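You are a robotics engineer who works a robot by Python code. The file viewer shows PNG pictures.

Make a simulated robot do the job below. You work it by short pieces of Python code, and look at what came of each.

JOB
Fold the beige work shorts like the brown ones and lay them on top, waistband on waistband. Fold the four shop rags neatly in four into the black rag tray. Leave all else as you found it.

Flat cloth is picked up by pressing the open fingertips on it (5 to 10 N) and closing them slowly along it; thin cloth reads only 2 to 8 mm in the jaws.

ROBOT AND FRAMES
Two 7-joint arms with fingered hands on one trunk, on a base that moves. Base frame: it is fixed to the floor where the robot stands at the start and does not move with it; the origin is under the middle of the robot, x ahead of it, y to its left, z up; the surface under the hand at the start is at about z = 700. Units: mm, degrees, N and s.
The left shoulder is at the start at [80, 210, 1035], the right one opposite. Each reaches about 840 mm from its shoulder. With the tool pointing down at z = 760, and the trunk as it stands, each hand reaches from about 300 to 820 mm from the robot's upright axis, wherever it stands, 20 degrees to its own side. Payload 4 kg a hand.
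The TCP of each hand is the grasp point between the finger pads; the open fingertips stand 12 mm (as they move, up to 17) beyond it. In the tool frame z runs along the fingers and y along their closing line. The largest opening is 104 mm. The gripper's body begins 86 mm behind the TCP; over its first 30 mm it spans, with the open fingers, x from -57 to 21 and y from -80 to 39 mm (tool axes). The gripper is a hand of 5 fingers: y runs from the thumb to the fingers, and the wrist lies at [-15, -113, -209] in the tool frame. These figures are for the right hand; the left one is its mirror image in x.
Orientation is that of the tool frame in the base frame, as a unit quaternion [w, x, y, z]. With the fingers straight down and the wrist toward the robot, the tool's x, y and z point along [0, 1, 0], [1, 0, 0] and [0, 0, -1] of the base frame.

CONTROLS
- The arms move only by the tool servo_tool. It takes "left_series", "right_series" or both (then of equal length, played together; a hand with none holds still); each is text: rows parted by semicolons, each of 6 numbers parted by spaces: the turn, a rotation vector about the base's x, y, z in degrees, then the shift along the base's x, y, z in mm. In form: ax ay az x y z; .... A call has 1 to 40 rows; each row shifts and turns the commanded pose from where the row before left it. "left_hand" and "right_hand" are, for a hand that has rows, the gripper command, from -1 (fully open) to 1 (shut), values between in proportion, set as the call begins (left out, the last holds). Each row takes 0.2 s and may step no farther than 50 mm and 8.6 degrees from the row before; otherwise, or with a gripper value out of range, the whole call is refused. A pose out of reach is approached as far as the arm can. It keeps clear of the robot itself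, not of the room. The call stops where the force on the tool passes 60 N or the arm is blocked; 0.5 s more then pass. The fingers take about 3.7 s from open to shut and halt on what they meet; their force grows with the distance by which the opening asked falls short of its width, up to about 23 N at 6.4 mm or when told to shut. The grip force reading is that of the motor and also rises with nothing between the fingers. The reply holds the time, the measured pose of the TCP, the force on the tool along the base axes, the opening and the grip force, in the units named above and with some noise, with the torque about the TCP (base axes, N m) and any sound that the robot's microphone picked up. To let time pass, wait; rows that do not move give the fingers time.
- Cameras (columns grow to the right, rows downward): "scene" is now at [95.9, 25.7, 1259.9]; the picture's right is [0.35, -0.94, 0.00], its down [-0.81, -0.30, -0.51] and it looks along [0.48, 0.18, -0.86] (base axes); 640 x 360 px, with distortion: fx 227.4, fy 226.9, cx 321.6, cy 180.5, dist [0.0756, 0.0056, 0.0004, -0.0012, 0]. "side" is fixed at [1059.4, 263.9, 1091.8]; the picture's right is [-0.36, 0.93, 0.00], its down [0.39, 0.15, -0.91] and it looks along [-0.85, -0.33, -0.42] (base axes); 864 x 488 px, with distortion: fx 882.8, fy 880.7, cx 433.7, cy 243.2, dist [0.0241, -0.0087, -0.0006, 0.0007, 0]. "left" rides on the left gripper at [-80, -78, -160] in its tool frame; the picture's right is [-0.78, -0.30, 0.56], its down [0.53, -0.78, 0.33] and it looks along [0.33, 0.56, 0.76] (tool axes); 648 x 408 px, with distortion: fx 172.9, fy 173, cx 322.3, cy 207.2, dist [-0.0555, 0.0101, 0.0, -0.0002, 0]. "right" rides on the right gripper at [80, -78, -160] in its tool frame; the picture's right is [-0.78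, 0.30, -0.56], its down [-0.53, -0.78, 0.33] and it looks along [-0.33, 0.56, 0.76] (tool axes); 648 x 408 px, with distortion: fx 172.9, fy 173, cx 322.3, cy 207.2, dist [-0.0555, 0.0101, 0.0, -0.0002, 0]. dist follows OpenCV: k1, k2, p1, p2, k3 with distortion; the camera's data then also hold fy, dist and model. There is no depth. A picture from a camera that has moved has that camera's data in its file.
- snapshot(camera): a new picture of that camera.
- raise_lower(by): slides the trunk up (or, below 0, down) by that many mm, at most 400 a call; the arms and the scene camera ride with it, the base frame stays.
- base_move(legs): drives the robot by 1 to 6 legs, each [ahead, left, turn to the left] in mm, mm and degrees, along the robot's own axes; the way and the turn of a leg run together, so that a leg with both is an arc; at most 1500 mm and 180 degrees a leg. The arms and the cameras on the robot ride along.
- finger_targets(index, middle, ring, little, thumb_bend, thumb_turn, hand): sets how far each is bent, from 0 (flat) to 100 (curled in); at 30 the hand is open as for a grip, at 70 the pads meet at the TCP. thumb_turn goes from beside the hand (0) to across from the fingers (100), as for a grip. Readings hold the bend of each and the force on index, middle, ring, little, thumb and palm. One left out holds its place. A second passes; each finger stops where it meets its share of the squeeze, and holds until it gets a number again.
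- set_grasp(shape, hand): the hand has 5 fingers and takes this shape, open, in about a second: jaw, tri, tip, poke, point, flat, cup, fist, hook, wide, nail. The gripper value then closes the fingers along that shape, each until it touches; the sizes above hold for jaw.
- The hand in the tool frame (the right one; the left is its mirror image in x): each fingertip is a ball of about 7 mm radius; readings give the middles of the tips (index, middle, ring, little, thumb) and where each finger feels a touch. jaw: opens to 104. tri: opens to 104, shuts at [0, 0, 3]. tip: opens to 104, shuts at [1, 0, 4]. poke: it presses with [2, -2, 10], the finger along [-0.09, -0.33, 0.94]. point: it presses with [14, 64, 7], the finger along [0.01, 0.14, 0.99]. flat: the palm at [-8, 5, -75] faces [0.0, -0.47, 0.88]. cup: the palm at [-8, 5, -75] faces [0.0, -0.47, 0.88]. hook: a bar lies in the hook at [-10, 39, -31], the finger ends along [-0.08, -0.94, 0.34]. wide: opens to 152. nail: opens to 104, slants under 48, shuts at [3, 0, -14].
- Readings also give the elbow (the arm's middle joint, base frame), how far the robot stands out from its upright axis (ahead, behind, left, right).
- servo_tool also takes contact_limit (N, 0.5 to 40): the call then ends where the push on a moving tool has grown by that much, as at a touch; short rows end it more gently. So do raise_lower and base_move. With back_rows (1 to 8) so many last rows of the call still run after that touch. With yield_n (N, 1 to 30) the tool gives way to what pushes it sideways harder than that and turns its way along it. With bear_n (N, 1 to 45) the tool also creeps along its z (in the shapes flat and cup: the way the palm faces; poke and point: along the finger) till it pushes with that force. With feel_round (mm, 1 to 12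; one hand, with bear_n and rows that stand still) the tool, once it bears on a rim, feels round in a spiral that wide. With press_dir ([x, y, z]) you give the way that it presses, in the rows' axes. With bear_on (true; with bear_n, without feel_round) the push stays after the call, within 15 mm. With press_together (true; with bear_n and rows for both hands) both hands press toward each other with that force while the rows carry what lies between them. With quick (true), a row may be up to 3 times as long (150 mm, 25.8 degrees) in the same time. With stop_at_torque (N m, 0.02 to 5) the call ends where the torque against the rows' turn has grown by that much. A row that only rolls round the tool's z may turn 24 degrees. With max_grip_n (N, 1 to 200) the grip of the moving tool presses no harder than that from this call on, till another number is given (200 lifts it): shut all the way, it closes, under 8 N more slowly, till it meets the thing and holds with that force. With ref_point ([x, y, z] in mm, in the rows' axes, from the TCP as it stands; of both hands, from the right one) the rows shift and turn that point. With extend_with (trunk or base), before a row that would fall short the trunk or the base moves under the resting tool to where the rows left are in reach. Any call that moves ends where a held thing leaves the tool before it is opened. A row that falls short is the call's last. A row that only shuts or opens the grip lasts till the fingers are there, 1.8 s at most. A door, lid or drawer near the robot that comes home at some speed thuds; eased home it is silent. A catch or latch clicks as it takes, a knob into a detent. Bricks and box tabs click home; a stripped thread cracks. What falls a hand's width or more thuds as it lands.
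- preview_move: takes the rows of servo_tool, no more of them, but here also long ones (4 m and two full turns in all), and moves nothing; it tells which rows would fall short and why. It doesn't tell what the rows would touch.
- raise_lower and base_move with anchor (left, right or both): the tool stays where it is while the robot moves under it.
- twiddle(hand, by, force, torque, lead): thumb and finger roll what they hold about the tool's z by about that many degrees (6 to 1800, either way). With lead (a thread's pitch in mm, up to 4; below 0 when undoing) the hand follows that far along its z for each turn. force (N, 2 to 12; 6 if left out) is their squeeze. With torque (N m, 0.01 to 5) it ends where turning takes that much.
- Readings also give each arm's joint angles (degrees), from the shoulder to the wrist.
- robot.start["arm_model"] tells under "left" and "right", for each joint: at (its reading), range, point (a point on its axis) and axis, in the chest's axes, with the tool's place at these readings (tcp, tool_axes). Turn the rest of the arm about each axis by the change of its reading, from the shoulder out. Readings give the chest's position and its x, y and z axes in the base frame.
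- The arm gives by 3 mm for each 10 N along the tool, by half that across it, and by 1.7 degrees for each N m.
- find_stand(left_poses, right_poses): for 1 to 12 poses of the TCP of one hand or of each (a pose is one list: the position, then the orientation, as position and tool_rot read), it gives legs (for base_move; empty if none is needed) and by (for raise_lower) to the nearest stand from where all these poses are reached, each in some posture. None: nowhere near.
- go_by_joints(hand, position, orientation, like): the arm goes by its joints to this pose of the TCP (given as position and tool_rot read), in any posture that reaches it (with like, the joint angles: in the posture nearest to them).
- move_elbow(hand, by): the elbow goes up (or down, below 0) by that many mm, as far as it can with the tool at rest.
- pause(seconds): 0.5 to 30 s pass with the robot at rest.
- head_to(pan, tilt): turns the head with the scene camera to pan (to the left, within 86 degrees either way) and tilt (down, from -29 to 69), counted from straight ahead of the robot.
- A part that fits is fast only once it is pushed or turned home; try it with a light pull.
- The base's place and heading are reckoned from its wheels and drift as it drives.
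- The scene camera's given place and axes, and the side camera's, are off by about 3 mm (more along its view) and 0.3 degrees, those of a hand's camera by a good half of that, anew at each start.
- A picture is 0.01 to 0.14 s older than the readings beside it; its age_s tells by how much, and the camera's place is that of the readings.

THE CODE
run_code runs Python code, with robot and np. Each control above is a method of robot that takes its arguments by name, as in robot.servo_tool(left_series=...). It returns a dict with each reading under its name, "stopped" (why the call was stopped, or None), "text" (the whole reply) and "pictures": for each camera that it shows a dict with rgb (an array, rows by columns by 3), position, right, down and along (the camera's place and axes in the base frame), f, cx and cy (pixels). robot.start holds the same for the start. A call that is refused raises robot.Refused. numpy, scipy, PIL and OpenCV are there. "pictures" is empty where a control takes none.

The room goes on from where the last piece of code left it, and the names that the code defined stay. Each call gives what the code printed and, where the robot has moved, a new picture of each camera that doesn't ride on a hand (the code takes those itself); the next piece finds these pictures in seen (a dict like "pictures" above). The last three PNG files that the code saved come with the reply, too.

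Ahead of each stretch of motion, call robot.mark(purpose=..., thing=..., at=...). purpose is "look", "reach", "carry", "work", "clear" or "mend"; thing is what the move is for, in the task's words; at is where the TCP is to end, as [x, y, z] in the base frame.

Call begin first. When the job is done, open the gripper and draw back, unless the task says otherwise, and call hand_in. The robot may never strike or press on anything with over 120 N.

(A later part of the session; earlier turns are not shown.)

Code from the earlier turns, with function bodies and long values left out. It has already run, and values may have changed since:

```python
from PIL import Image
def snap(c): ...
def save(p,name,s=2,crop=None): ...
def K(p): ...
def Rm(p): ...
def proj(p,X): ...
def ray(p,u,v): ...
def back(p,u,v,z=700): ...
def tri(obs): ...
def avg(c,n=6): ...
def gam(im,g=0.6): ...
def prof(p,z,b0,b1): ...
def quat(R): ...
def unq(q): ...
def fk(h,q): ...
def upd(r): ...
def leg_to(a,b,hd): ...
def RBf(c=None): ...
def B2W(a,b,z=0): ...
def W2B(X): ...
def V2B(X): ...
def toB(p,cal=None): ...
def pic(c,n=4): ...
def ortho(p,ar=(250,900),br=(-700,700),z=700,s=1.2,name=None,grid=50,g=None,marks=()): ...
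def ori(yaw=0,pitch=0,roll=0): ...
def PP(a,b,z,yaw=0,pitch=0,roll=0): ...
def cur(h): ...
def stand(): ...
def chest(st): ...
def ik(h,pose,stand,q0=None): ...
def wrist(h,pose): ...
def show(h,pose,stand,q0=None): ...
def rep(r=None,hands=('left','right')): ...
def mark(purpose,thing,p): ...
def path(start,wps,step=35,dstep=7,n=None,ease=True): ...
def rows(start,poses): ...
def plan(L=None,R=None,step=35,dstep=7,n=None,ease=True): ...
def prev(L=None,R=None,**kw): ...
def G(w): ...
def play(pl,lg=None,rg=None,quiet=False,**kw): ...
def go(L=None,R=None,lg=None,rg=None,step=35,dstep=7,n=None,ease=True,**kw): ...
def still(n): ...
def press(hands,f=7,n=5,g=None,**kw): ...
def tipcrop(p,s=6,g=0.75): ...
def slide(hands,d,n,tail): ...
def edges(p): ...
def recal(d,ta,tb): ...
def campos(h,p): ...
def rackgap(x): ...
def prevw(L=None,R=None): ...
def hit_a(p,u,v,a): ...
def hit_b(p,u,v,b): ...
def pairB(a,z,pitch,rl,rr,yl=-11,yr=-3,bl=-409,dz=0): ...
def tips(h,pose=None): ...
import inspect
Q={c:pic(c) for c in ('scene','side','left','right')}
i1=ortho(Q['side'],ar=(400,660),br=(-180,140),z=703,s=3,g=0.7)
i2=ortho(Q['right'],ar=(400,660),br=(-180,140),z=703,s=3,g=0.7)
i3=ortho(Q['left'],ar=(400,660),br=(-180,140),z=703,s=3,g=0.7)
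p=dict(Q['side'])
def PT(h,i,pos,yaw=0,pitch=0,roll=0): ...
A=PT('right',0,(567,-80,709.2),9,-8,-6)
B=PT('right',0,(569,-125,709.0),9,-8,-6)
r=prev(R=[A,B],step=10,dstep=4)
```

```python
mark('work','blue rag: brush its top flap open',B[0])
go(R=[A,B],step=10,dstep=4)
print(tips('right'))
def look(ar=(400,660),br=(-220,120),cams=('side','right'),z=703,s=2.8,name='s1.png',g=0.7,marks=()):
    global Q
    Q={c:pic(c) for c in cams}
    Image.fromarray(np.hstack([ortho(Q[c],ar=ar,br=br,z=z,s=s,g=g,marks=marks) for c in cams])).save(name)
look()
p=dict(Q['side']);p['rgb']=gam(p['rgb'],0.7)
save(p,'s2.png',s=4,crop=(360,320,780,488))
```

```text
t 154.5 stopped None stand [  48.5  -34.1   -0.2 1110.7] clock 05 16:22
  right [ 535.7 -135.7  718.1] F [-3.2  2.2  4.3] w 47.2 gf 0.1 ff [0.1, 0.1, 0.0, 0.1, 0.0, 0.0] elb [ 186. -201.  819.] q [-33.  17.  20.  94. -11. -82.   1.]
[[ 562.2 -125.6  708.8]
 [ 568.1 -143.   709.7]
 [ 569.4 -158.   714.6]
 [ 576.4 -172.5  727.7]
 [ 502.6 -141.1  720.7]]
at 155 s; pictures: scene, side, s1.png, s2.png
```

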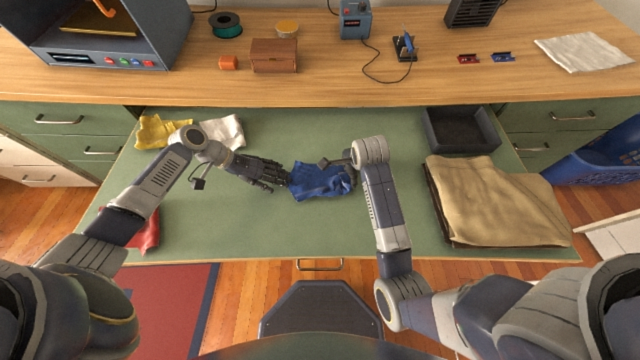

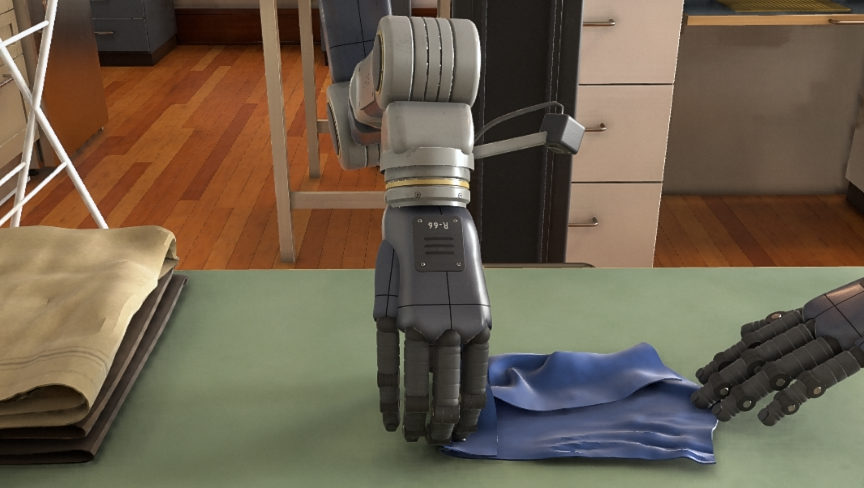

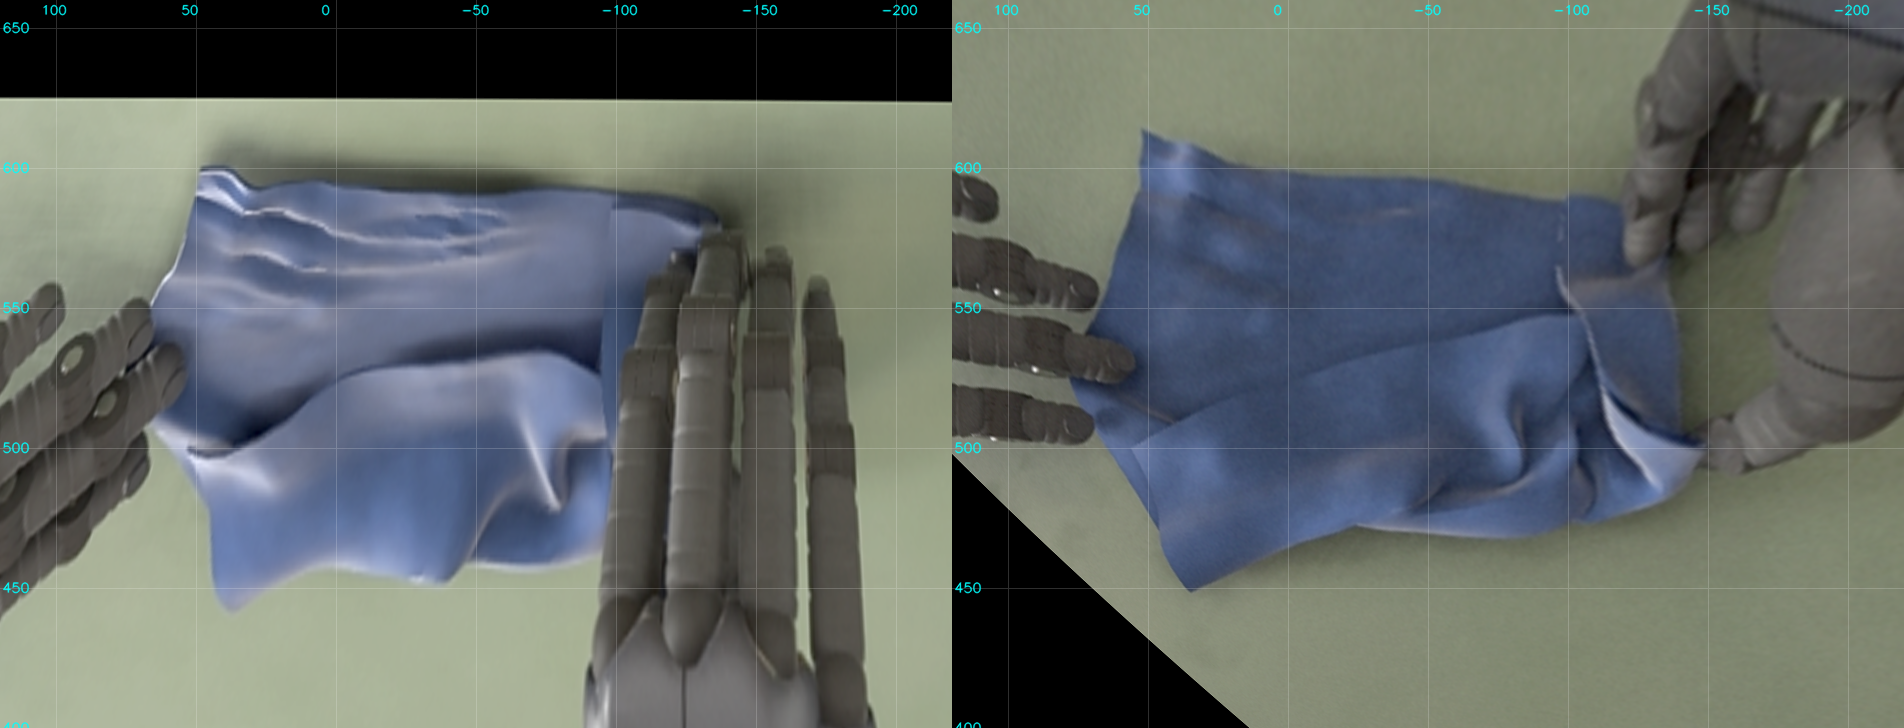

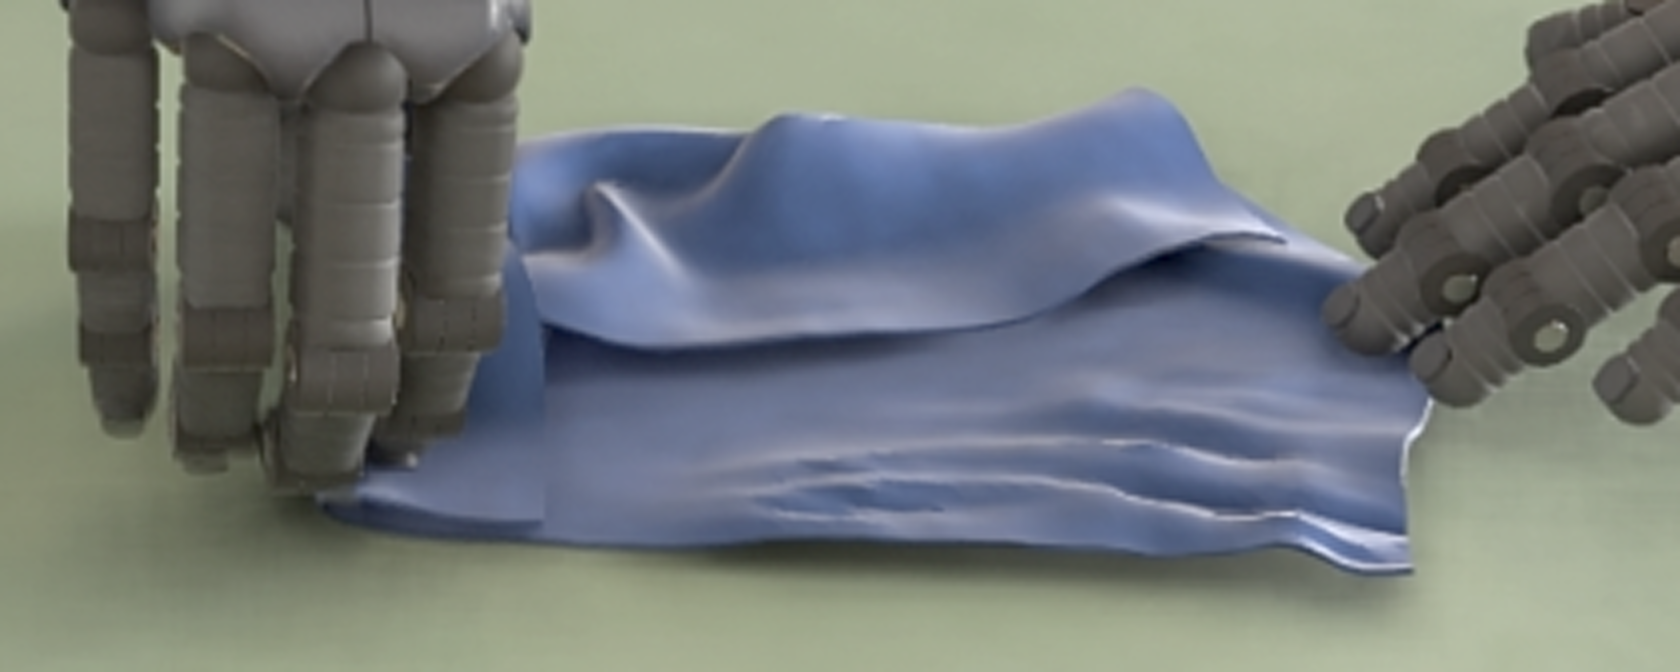

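```python
A=PT('right',0,(565,-165,708.8),6,-8,-6);B=PT('right',0,(567,-190,713),4,-6,-4)
go(R=[A,B],step=10,dstep=4)
print(tips('right'))
look()
p=dict(Q['side']);p['rgb']=gam(p['rgb'],0.7)
save(p,'s2.png',s=4,crop=(300,320,780,488))
```

```text
t 157.9 stopped None stand [  48.5  -34.1   -0.2 1110.7] clock 05 16:22
  right [ 540.3 -198.4  719.8] F [-3.2  0.7  0.9] w 61.3 gf 0.0 ff [0.1, 0.0, 0.0, 0.0, 0.0, 0.0] elb [ 177. -211.  816.] q [-27.  15.  23.  98.  -9. -80.  -3.]
[[ 576.6 -190.4  711.2]
 [ 577.8 -207.6  712.4]
 [ 579.1 -222.4  717.1]
 [ 583.5 -237.8  730.4]
 [ 503.  -200.8  721.6]]
at 158 s; pictures: scene, side, s1.png, s2.png
```

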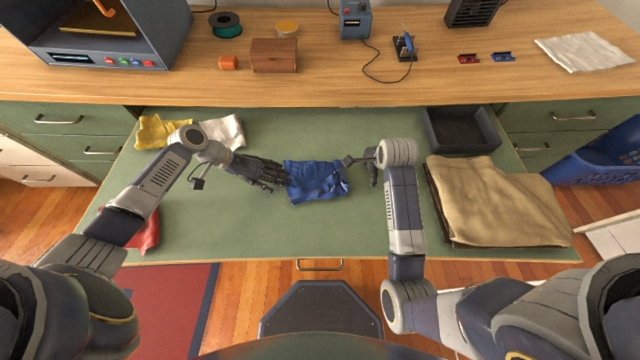

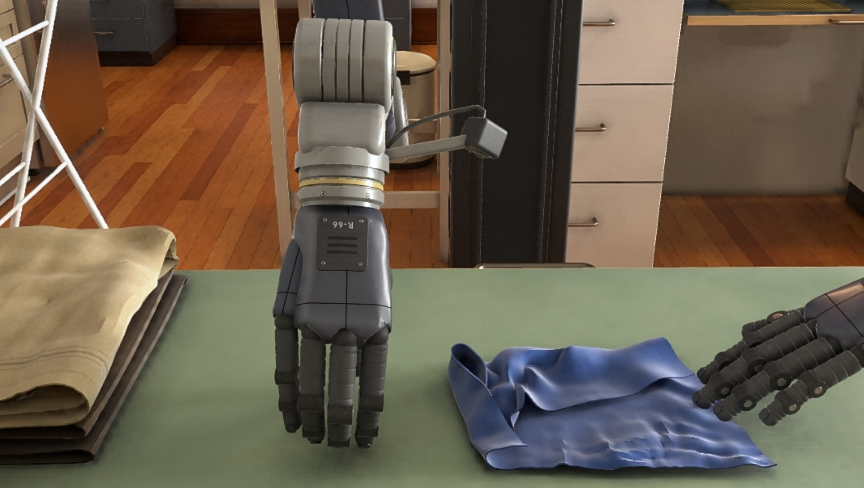

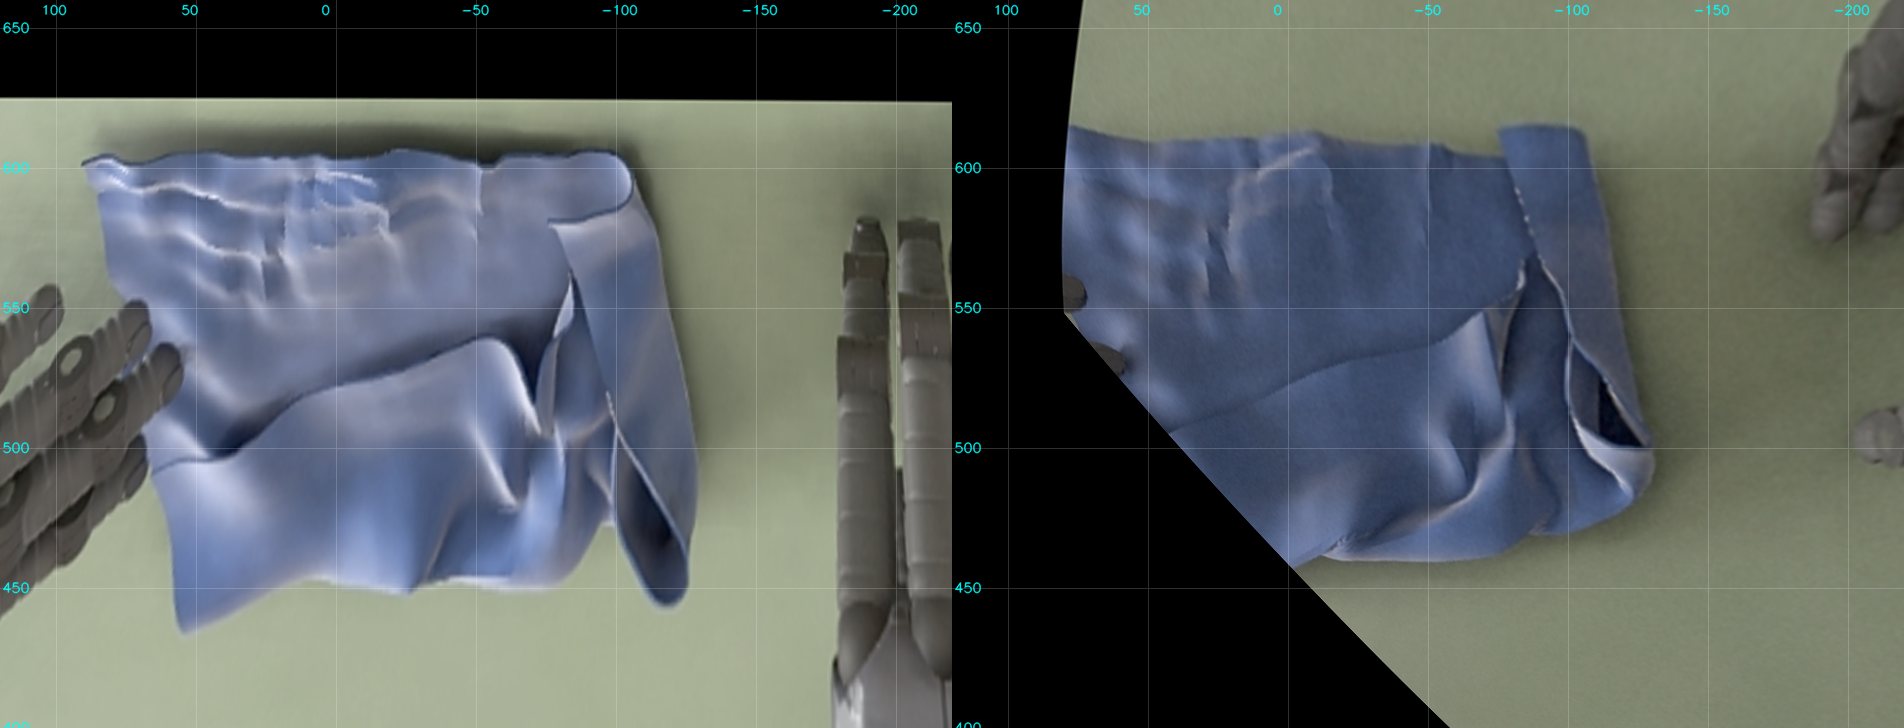

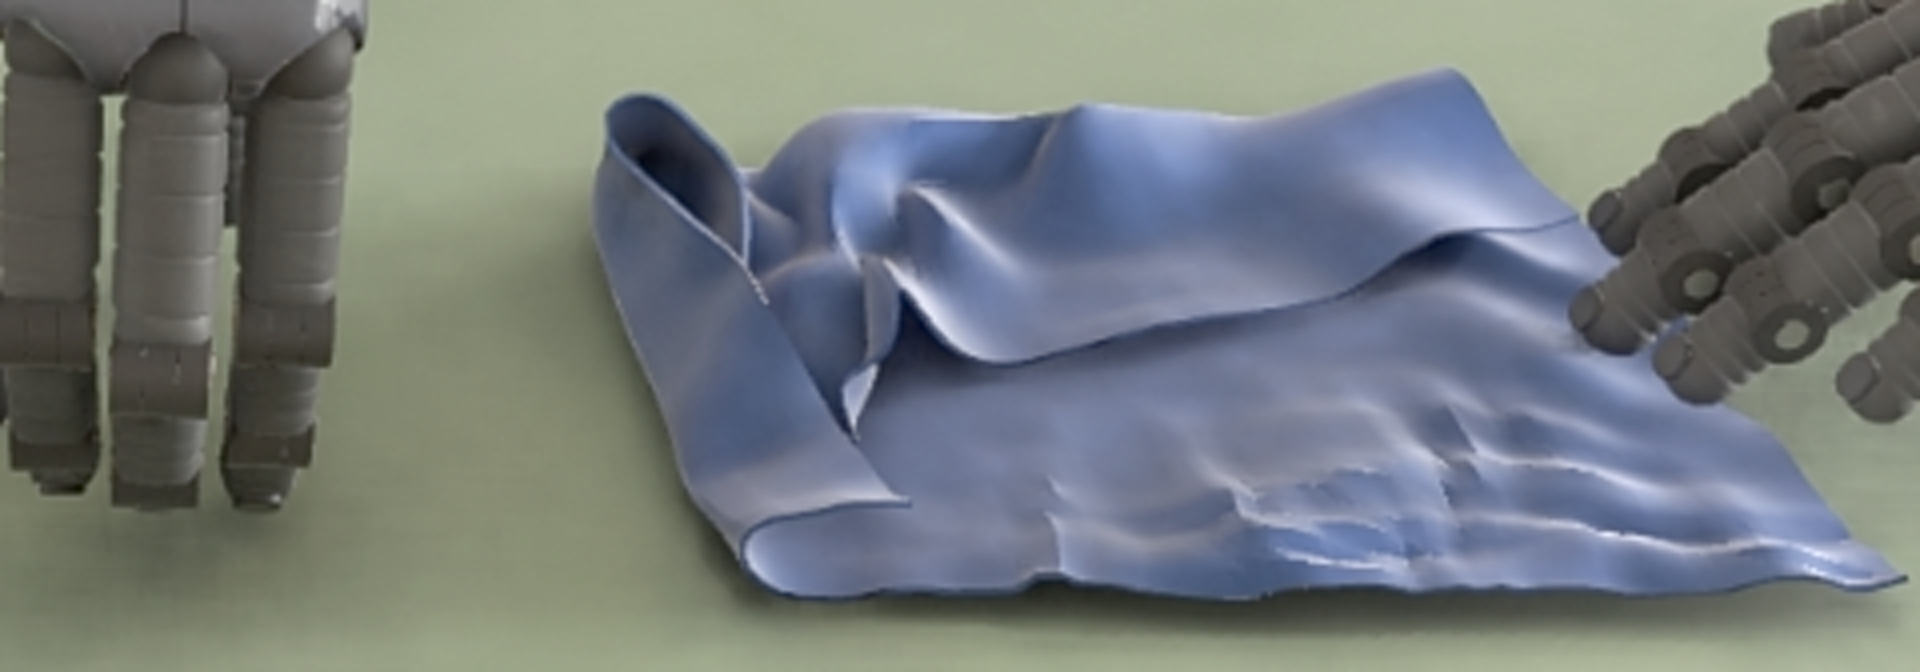

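```python
def otri(obs,z=703):
    # obs: list of (picture,(a,b)) read off ortho pictures at height z
    A=np.zeros((3,3));b=np.zeros(3)
    for p,(x,y) in obs:
        o=np.array(p['position'],float);d=np.array([x,y,z])-o;d/=np.linalg.norm(d)
        M=np.eye(3)-np.outer(d,d);A+=M;b+=M@o
    X=np.linalg.solve(A,b)
    res=[]
    for p,(x,y) in obs:
        o=np.array(p['position'],float);d=np.array([x,y,z])-o;d/=np.linalg.norm(d)
        res.append(np.linalg.norm(np.cross(X-o,d)))
    return X.round(1),np.round(res,1)
print('C1',otri([(Q['side'],(580,-76)),(Q['right'],(613,-75))]))
print('tube',otri([(Q['side'],(444,-118)),(Q['right'],(495,-131))]))
print('C2?',otri([(Q['side'],(492,-99)),(Q['right'],(540,-101))]))
p=dict(Q['right']);p['rgb']=gam(p['rgb'],0.7)
save(p,'s2.png',s=6,crop=(60,60,340,300))
Q['left']=pic('left')
p=dict(Q['left']);p['rgb']=gam(p['rgb'],0.7)
save(p,'s3.png',s=3)
```

```text
C1 (array([600.7, -78.5, 719.1]), array([0.3, 0.3]))
tube (array([ 492.1, -123.8,  733. ]), array([3.8, 3.8]))
C2? (array([ 530.9, -102.2,  728.6]), array([0.2, 0.2]))
at 158 s; pictures: s2.png, s3.png
```

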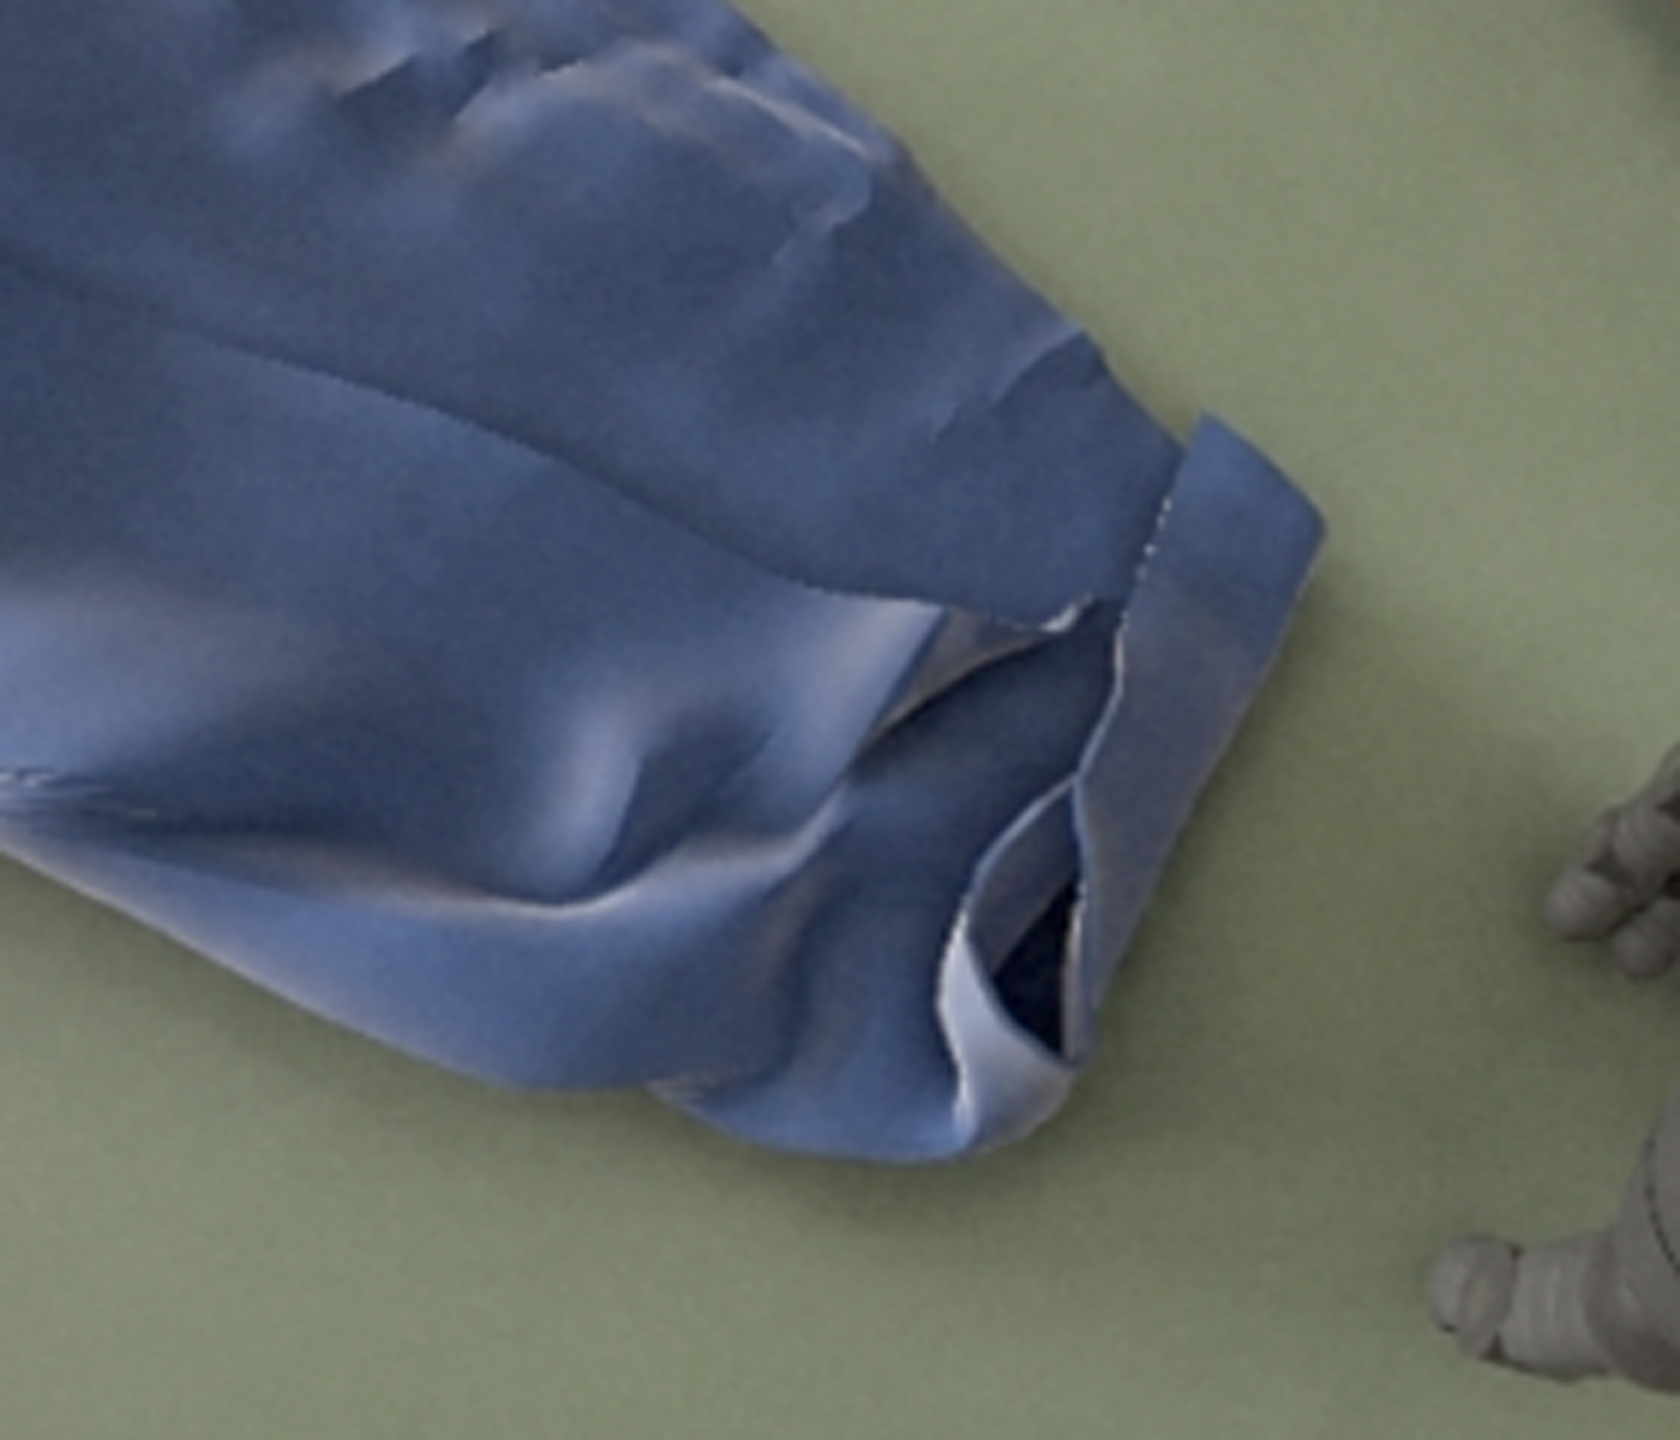

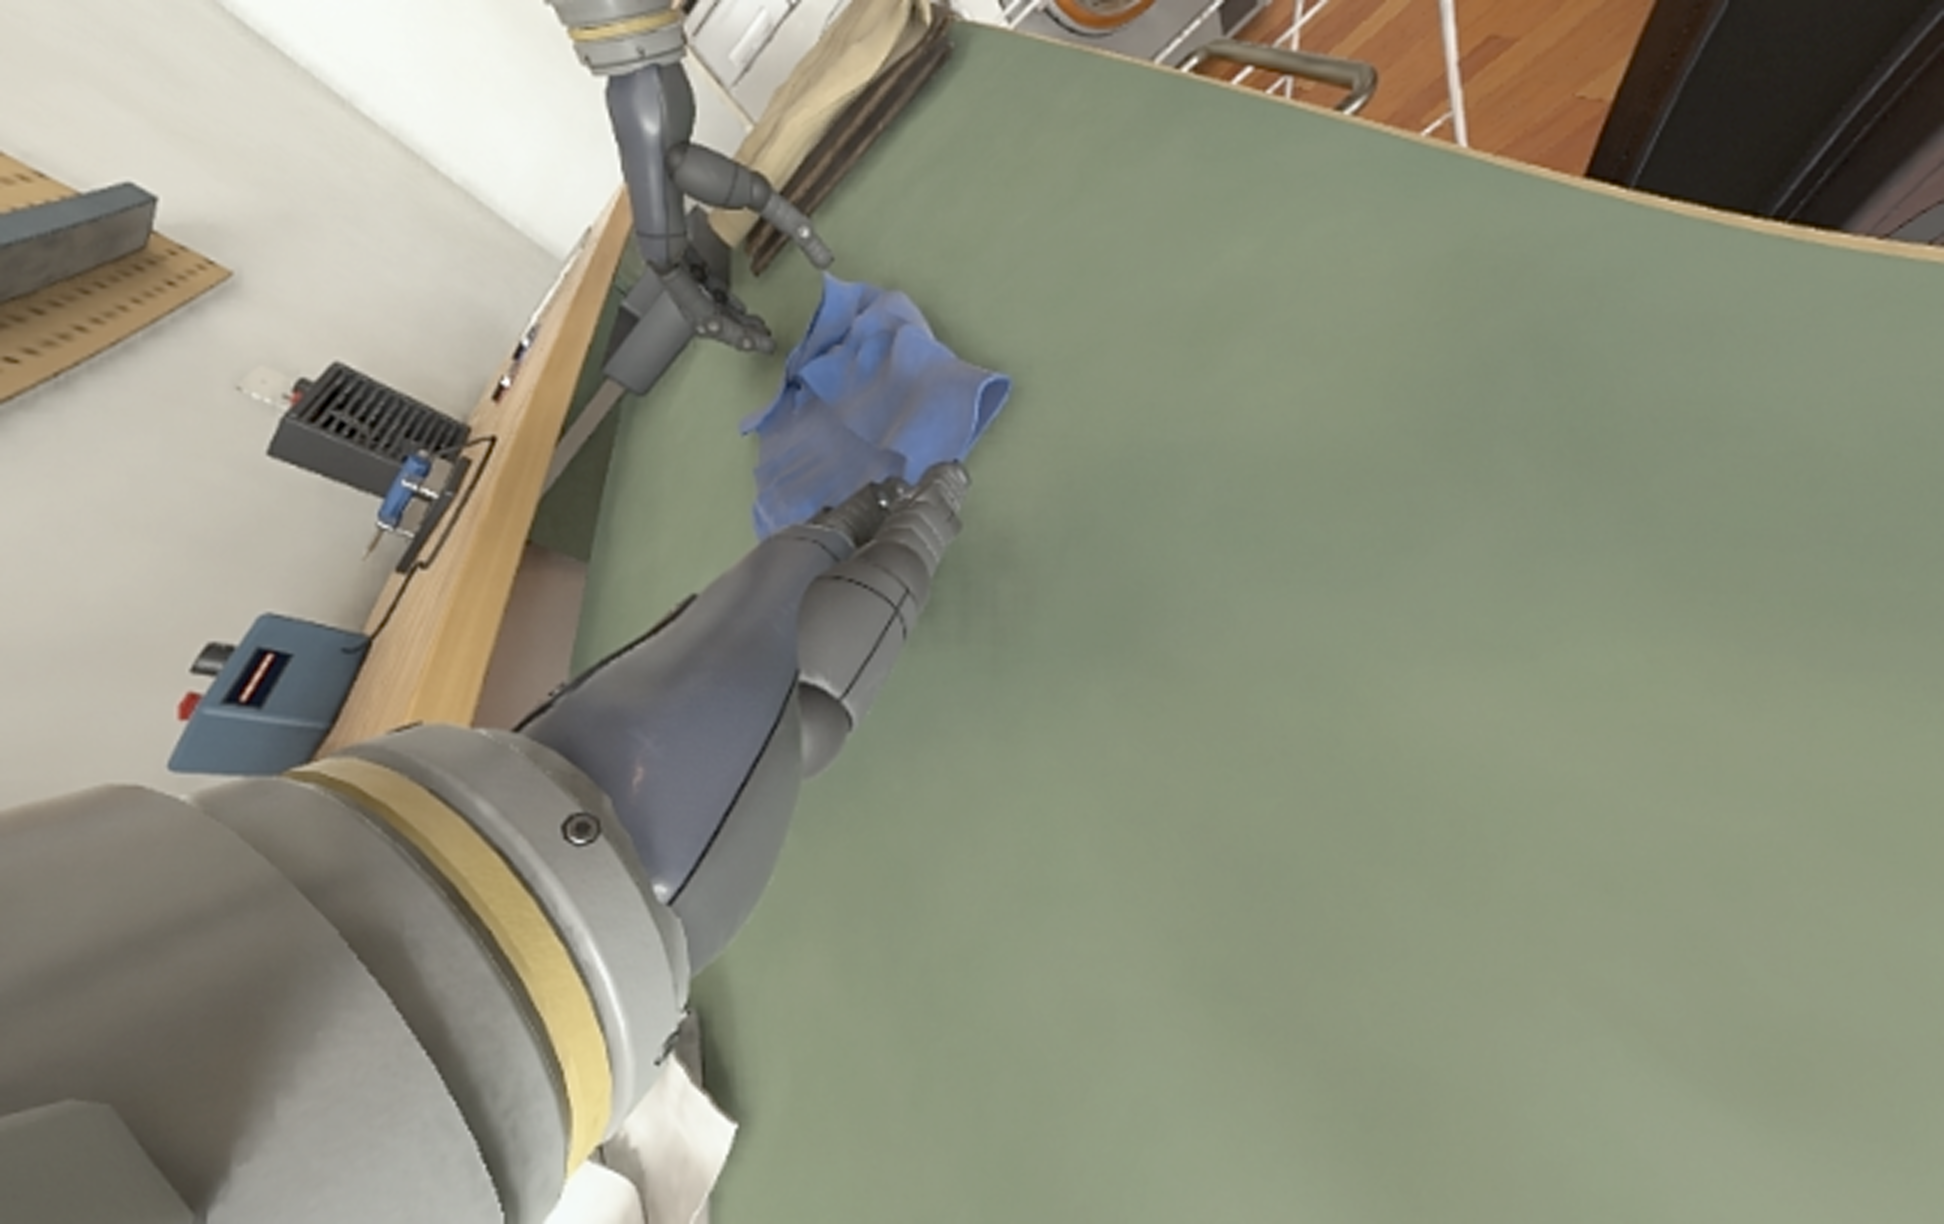

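```python
for j in robot.start['arm_model']['right']['joints'] if 'joints' in robot.start['arm_model']['right'] else []:
    print(j['range'])
def RB(p,deg):  # pose turned about the board's b axis so that the fingers swing away from the robot
    from scipy.spatial.transform import Rotation as Ro
    return (p[0],Ro.from_rotvec([0,-np.radians(deg),0])*p[1])
print(RB(PP(0,0,0,90),30)[1].as_matrix().round(2)); print(PP(0,0,0,90,0,-30)[1].as_matrix().round(2))
```

```text
[[-0.9  0.   0.5]
 [ 0.   1.   0. ]
 [-0.5  0.  -0.9]]
[[-1.   0.   0. ]
 [ 0.   0.9 -0.5]
 [-0.  -0.5 -0.9]]
at 158 s; pictures: none, as the robot has not moved
```

```python
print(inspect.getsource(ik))
am=robot.start['arm_model']['right']; print([ (j['range']) for j in (am['joints'] if isinstance(am,dict) and 'joints' in am else [])]); print(type(am), am.keys() if isinstance(am,dict) else len(am))
st=stand()
q=None
for p in [PP(592,-96,760,90),PP(592,-122,715,90),PP(520,-130,850,90,20),PP(480,-130,960,90,35),PP(480,-130,960,90,50),PP(560,-130,850,90,30),PP(690,-130,716,90,15)]:
    q=show('right',p,st,q)
print()
q=None
for p in [PP(572,60,714,0),PP(520,60,810,0,20),PP(480,60,915,0,35),PP(480,60,915,0,50),PP(560,60,800,0,30),PP(645,60,716,0,15)]:
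    q=show('left',p,st,q)
prevw(R=[PP(560,-170,765,45),PP(592,-96,760,90),PP(592,-122,715,90),PP(520,-130,850,90,20),PP(480,-130,960,90,35),PP(560,-130,850,90,30),PP(690,-130,716,90,15)])
prevw(L=[PP(540,130,760,-45),PP(572,60,714,0),PP(520,60,810,0,20),PP(480,60,915,0,35),PP(560,60,800,0,30),PP(645,60,716,0,15)]);
```

```text
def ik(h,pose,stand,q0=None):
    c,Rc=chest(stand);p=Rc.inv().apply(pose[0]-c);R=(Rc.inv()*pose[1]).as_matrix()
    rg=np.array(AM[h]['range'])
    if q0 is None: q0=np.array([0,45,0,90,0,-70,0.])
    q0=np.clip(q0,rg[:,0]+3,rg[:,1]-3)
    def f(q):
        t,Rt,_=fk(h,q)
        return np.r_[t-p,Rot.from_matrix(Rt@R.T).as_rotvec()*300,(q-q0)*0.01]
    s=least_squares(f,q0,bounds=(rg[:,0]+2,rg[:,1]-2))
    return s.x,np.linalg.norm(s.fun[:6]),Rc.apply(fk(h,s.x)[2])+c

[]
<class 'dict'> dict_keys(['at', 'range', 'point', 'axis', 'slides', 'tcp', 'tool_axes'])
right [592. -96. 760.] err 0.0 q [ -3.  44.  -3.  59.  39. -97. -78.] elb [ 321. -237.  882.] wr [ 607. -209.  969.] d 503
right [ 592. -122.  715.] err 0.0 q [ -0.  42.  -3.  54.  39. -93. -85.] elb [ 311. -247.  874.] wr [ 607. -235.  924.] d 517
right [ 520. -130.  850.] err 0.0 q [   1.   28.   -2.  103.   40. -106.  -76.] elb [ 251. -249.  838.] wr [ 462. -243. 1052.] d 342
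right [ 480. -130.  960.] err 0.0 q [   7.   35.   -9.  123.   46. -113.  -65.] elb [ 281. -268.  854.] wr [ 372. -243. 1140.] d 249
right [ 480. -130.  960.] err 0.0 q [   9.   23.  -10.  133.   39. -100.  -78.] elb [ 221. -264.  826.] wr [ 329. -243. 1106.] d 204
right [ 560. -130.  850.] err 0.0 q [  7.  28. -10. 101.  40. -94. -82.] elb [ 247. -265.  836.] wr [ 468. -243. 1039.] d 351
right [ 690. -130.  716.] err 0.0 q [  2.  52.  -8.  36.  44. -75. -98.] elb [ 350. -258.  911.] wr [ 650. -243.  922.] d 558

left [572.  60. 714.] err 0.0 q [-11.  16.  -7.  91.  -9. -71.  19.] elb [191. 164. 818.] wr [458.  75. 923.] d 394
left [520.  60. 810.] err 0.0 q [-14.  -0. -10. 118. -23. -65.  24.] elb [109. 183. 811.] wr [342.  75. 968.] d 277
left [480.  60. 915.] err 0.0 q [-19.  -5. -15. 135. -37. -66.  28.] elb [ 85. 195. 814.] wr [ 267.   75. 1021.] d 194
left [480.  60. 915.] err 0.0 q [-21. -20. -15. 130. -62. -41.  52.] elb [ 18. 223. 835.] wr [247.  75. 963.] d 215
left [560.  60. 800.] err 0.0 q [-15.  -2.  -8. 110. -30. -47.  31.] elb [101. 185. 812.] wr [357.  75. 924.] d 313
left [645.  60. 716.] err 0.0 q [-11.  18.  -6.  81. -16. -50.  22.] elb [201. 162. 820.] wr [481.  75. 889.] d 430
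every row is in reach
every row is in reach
at 158 s; pictures: scene, side
```

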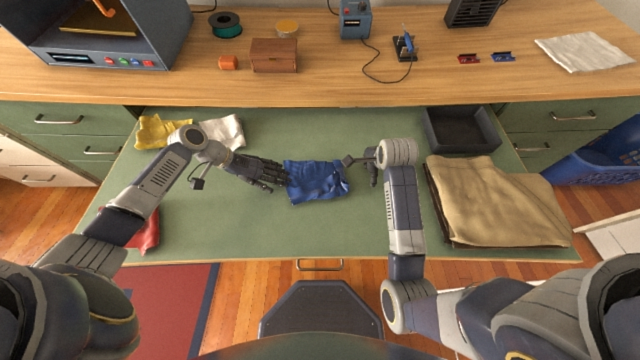

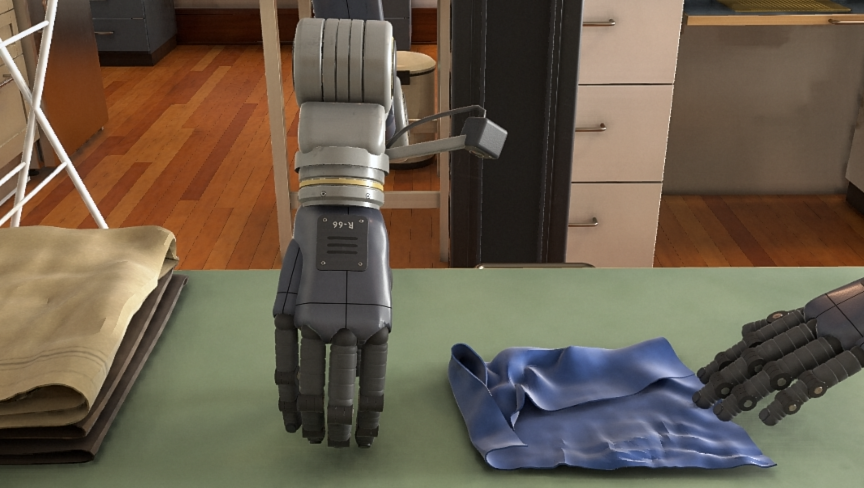

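```python
mark('reach','blue rag: raised far right corner',(592,-96,715.5))
go(R=[PP(565,-170,750,42),PP(591,-105,750,84),PP(592,-96,736,90)],rg=G(52),step=25,dstep=7)
print(tips('right'))
look()
p=dict(Q['right']);p['rgb']=gam(p['rgb'],0.7)
save(p,'s2.png',s=5,crop=(200,110,460,330))
```

```text
t 161.5 stopped None stand [  48.5  -34.1   -0.2 1110. ] clock 05 16:27
  right [592.  -95.7 735.5] F [-1.2 -1.7  1.1] w 52.2 gf 0.0 ff [0.0, 0.0, 0.1, 0.0, 0.1, 0.0] elb [ 314. -200.  877.] q [-12.  43.  15.  58.  27. -98. -85.]
[[ 585.7  -63.   731.3]
 [ 603.1  -63.   732.1]
 [ 618.8  -61.8  735.3]
 [ 634.8  -60.4  747.2]
 [ 592.3 -129.9  732.2]]
at 162 s; pictures: scene, side, s1.png, s2.png
```

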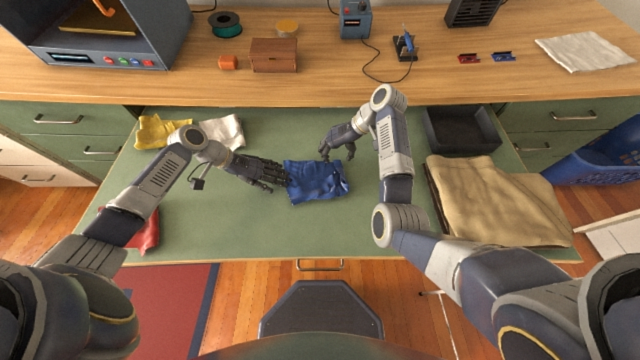

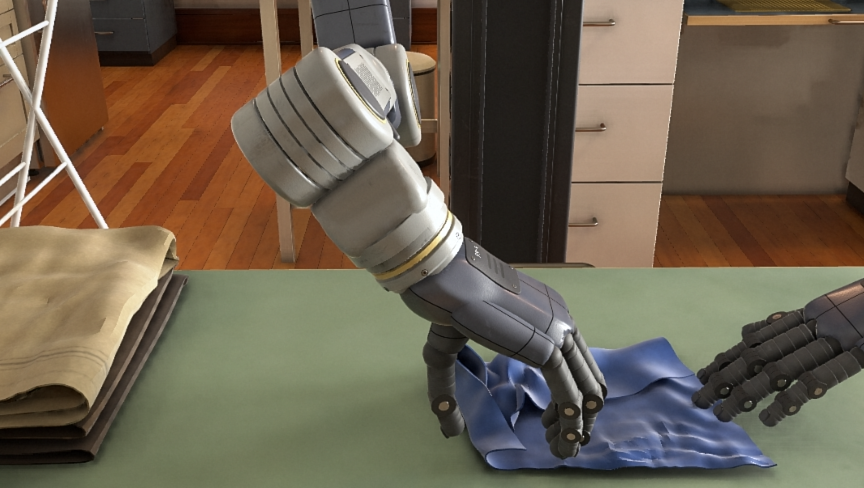

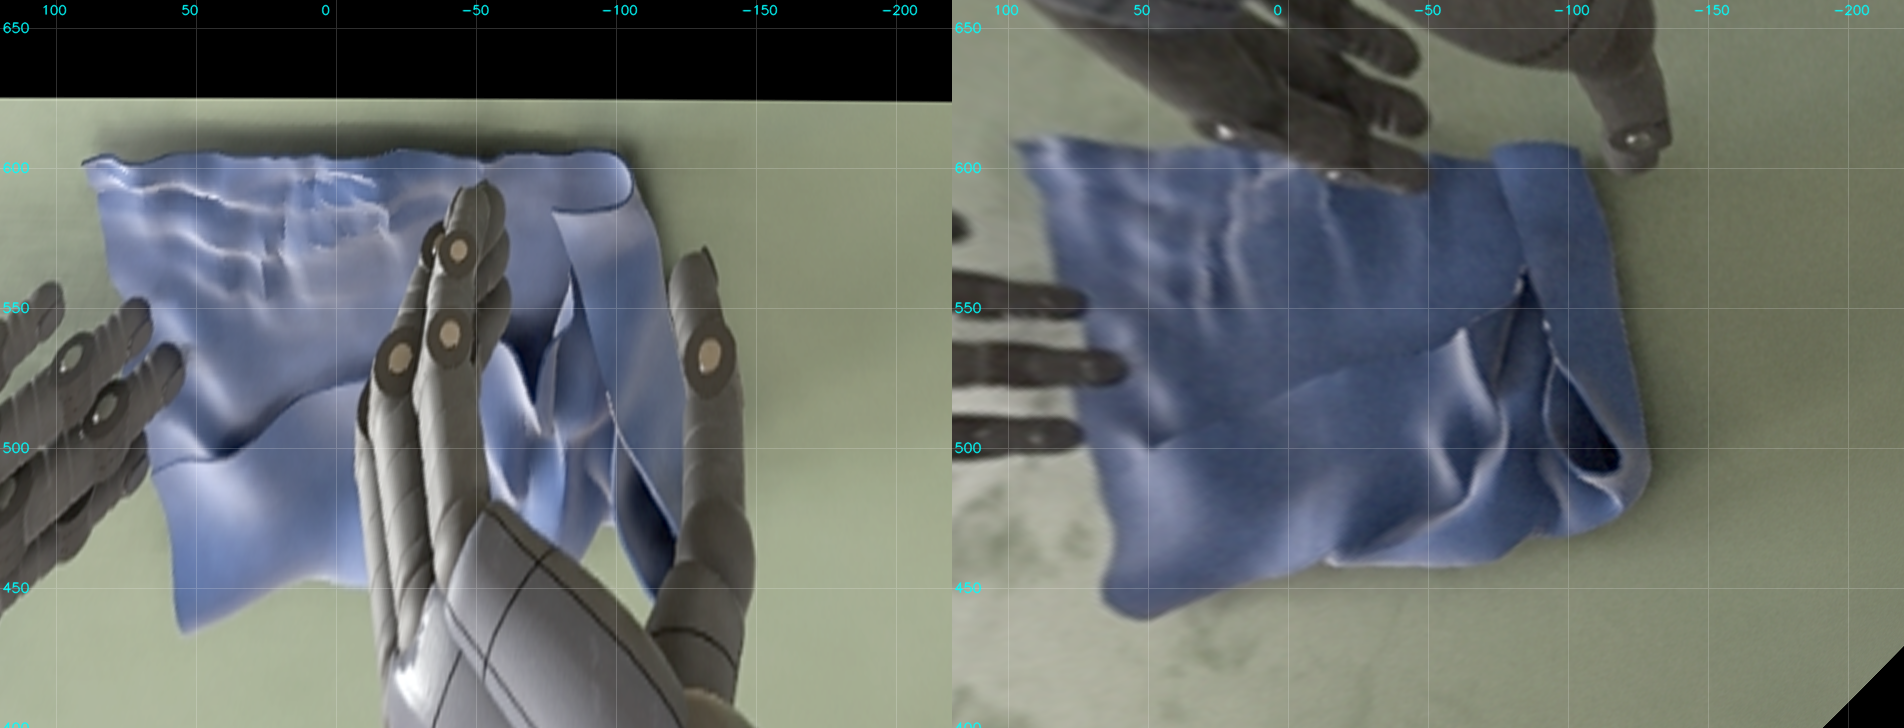

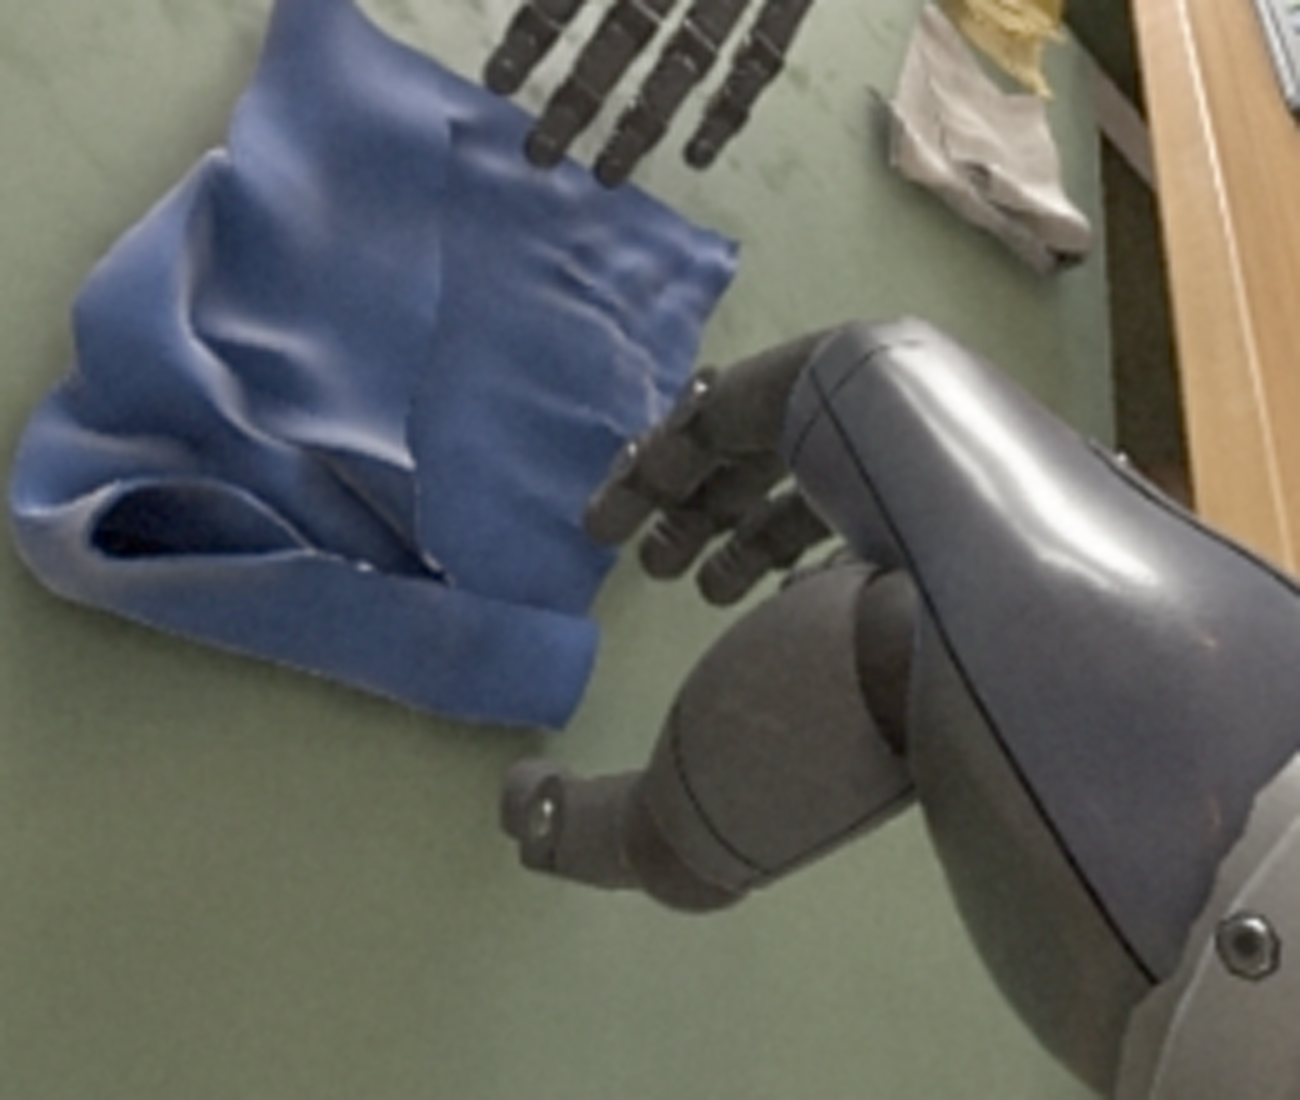

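```python
go(R=[PP(589,-96,715.5,90)],step=9)
mark('reach','blue rag: pinch the raised corner',(589,-121,715.5))
go(R=[PP(589,-121,715.5,90)],rg=1,n=9,ease=False)
r=upd(robot.servo_tool(right_series=still(2)));rep(hands=('right',))
print(tips('right'))
look()
p=dict(Q['right']);p['rgb']=gam(p['rgb'],0.7)
save(p,'s2.png',s=5,crop=(200,110,460,330))
p=dict(Q['side']);p['rgb']=gam(p['rgb'],0.7)
save(p,'s3.png',s=5,crop=(380,320,680,488))
```

```text
t 162.6 stopped None stand [  48.5  -34.1   -0.2 1110. ] clock 05 16:28
  right [588.3 -95.4 715.7] F [-0.6 -1.4  0.9] w 52.2 gf 0.0 ff [0.0, 0.0, 0.1, 0.0, 0.0, 0.0] elb [ 307. -202.  871.] q [-12.  41.  15.  57.  27. -96. -86.]
t 164.9 stopped None stand [  48.5  -34.1   -0.2 1110. ] clock 05 16:28
  right [ 588.8 -121.   715.5] F [0.5 0.2 1. ] w 0.0 gf 0.0 ff [0.0, 0.1, 0.0, 0.0, 0.0, 0.1] elb [ 307. -211.  870.] q [-10.  40.  16.  58.  28. -98. -89.]
t 165.8 stopped None stand [  48.5  -34.1   -0.2 1110. ] clock 05 16:28
  right [ 588.9 -121.   715.7] F [0.4 0.  1.1] w 0.0 gf 22.1 ff [0.0, 0.0, 0.0, 0.1, 0.1, 0.0] elb [ 307. -211.  870.] q [-10.  41.  16.  58.  28. -98. -89.]
[[ 583.8 -117.2  711.5]
 [ 601.  -120.4  711.9]
 [ 616.1 -120.4  715.2]
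 [ 631.6 -119.5  727.9]
 [ 589.7 -126.6  711.3]]
at 166 s; pictures: scene, side, s1.png, s2.png, s3.png
```

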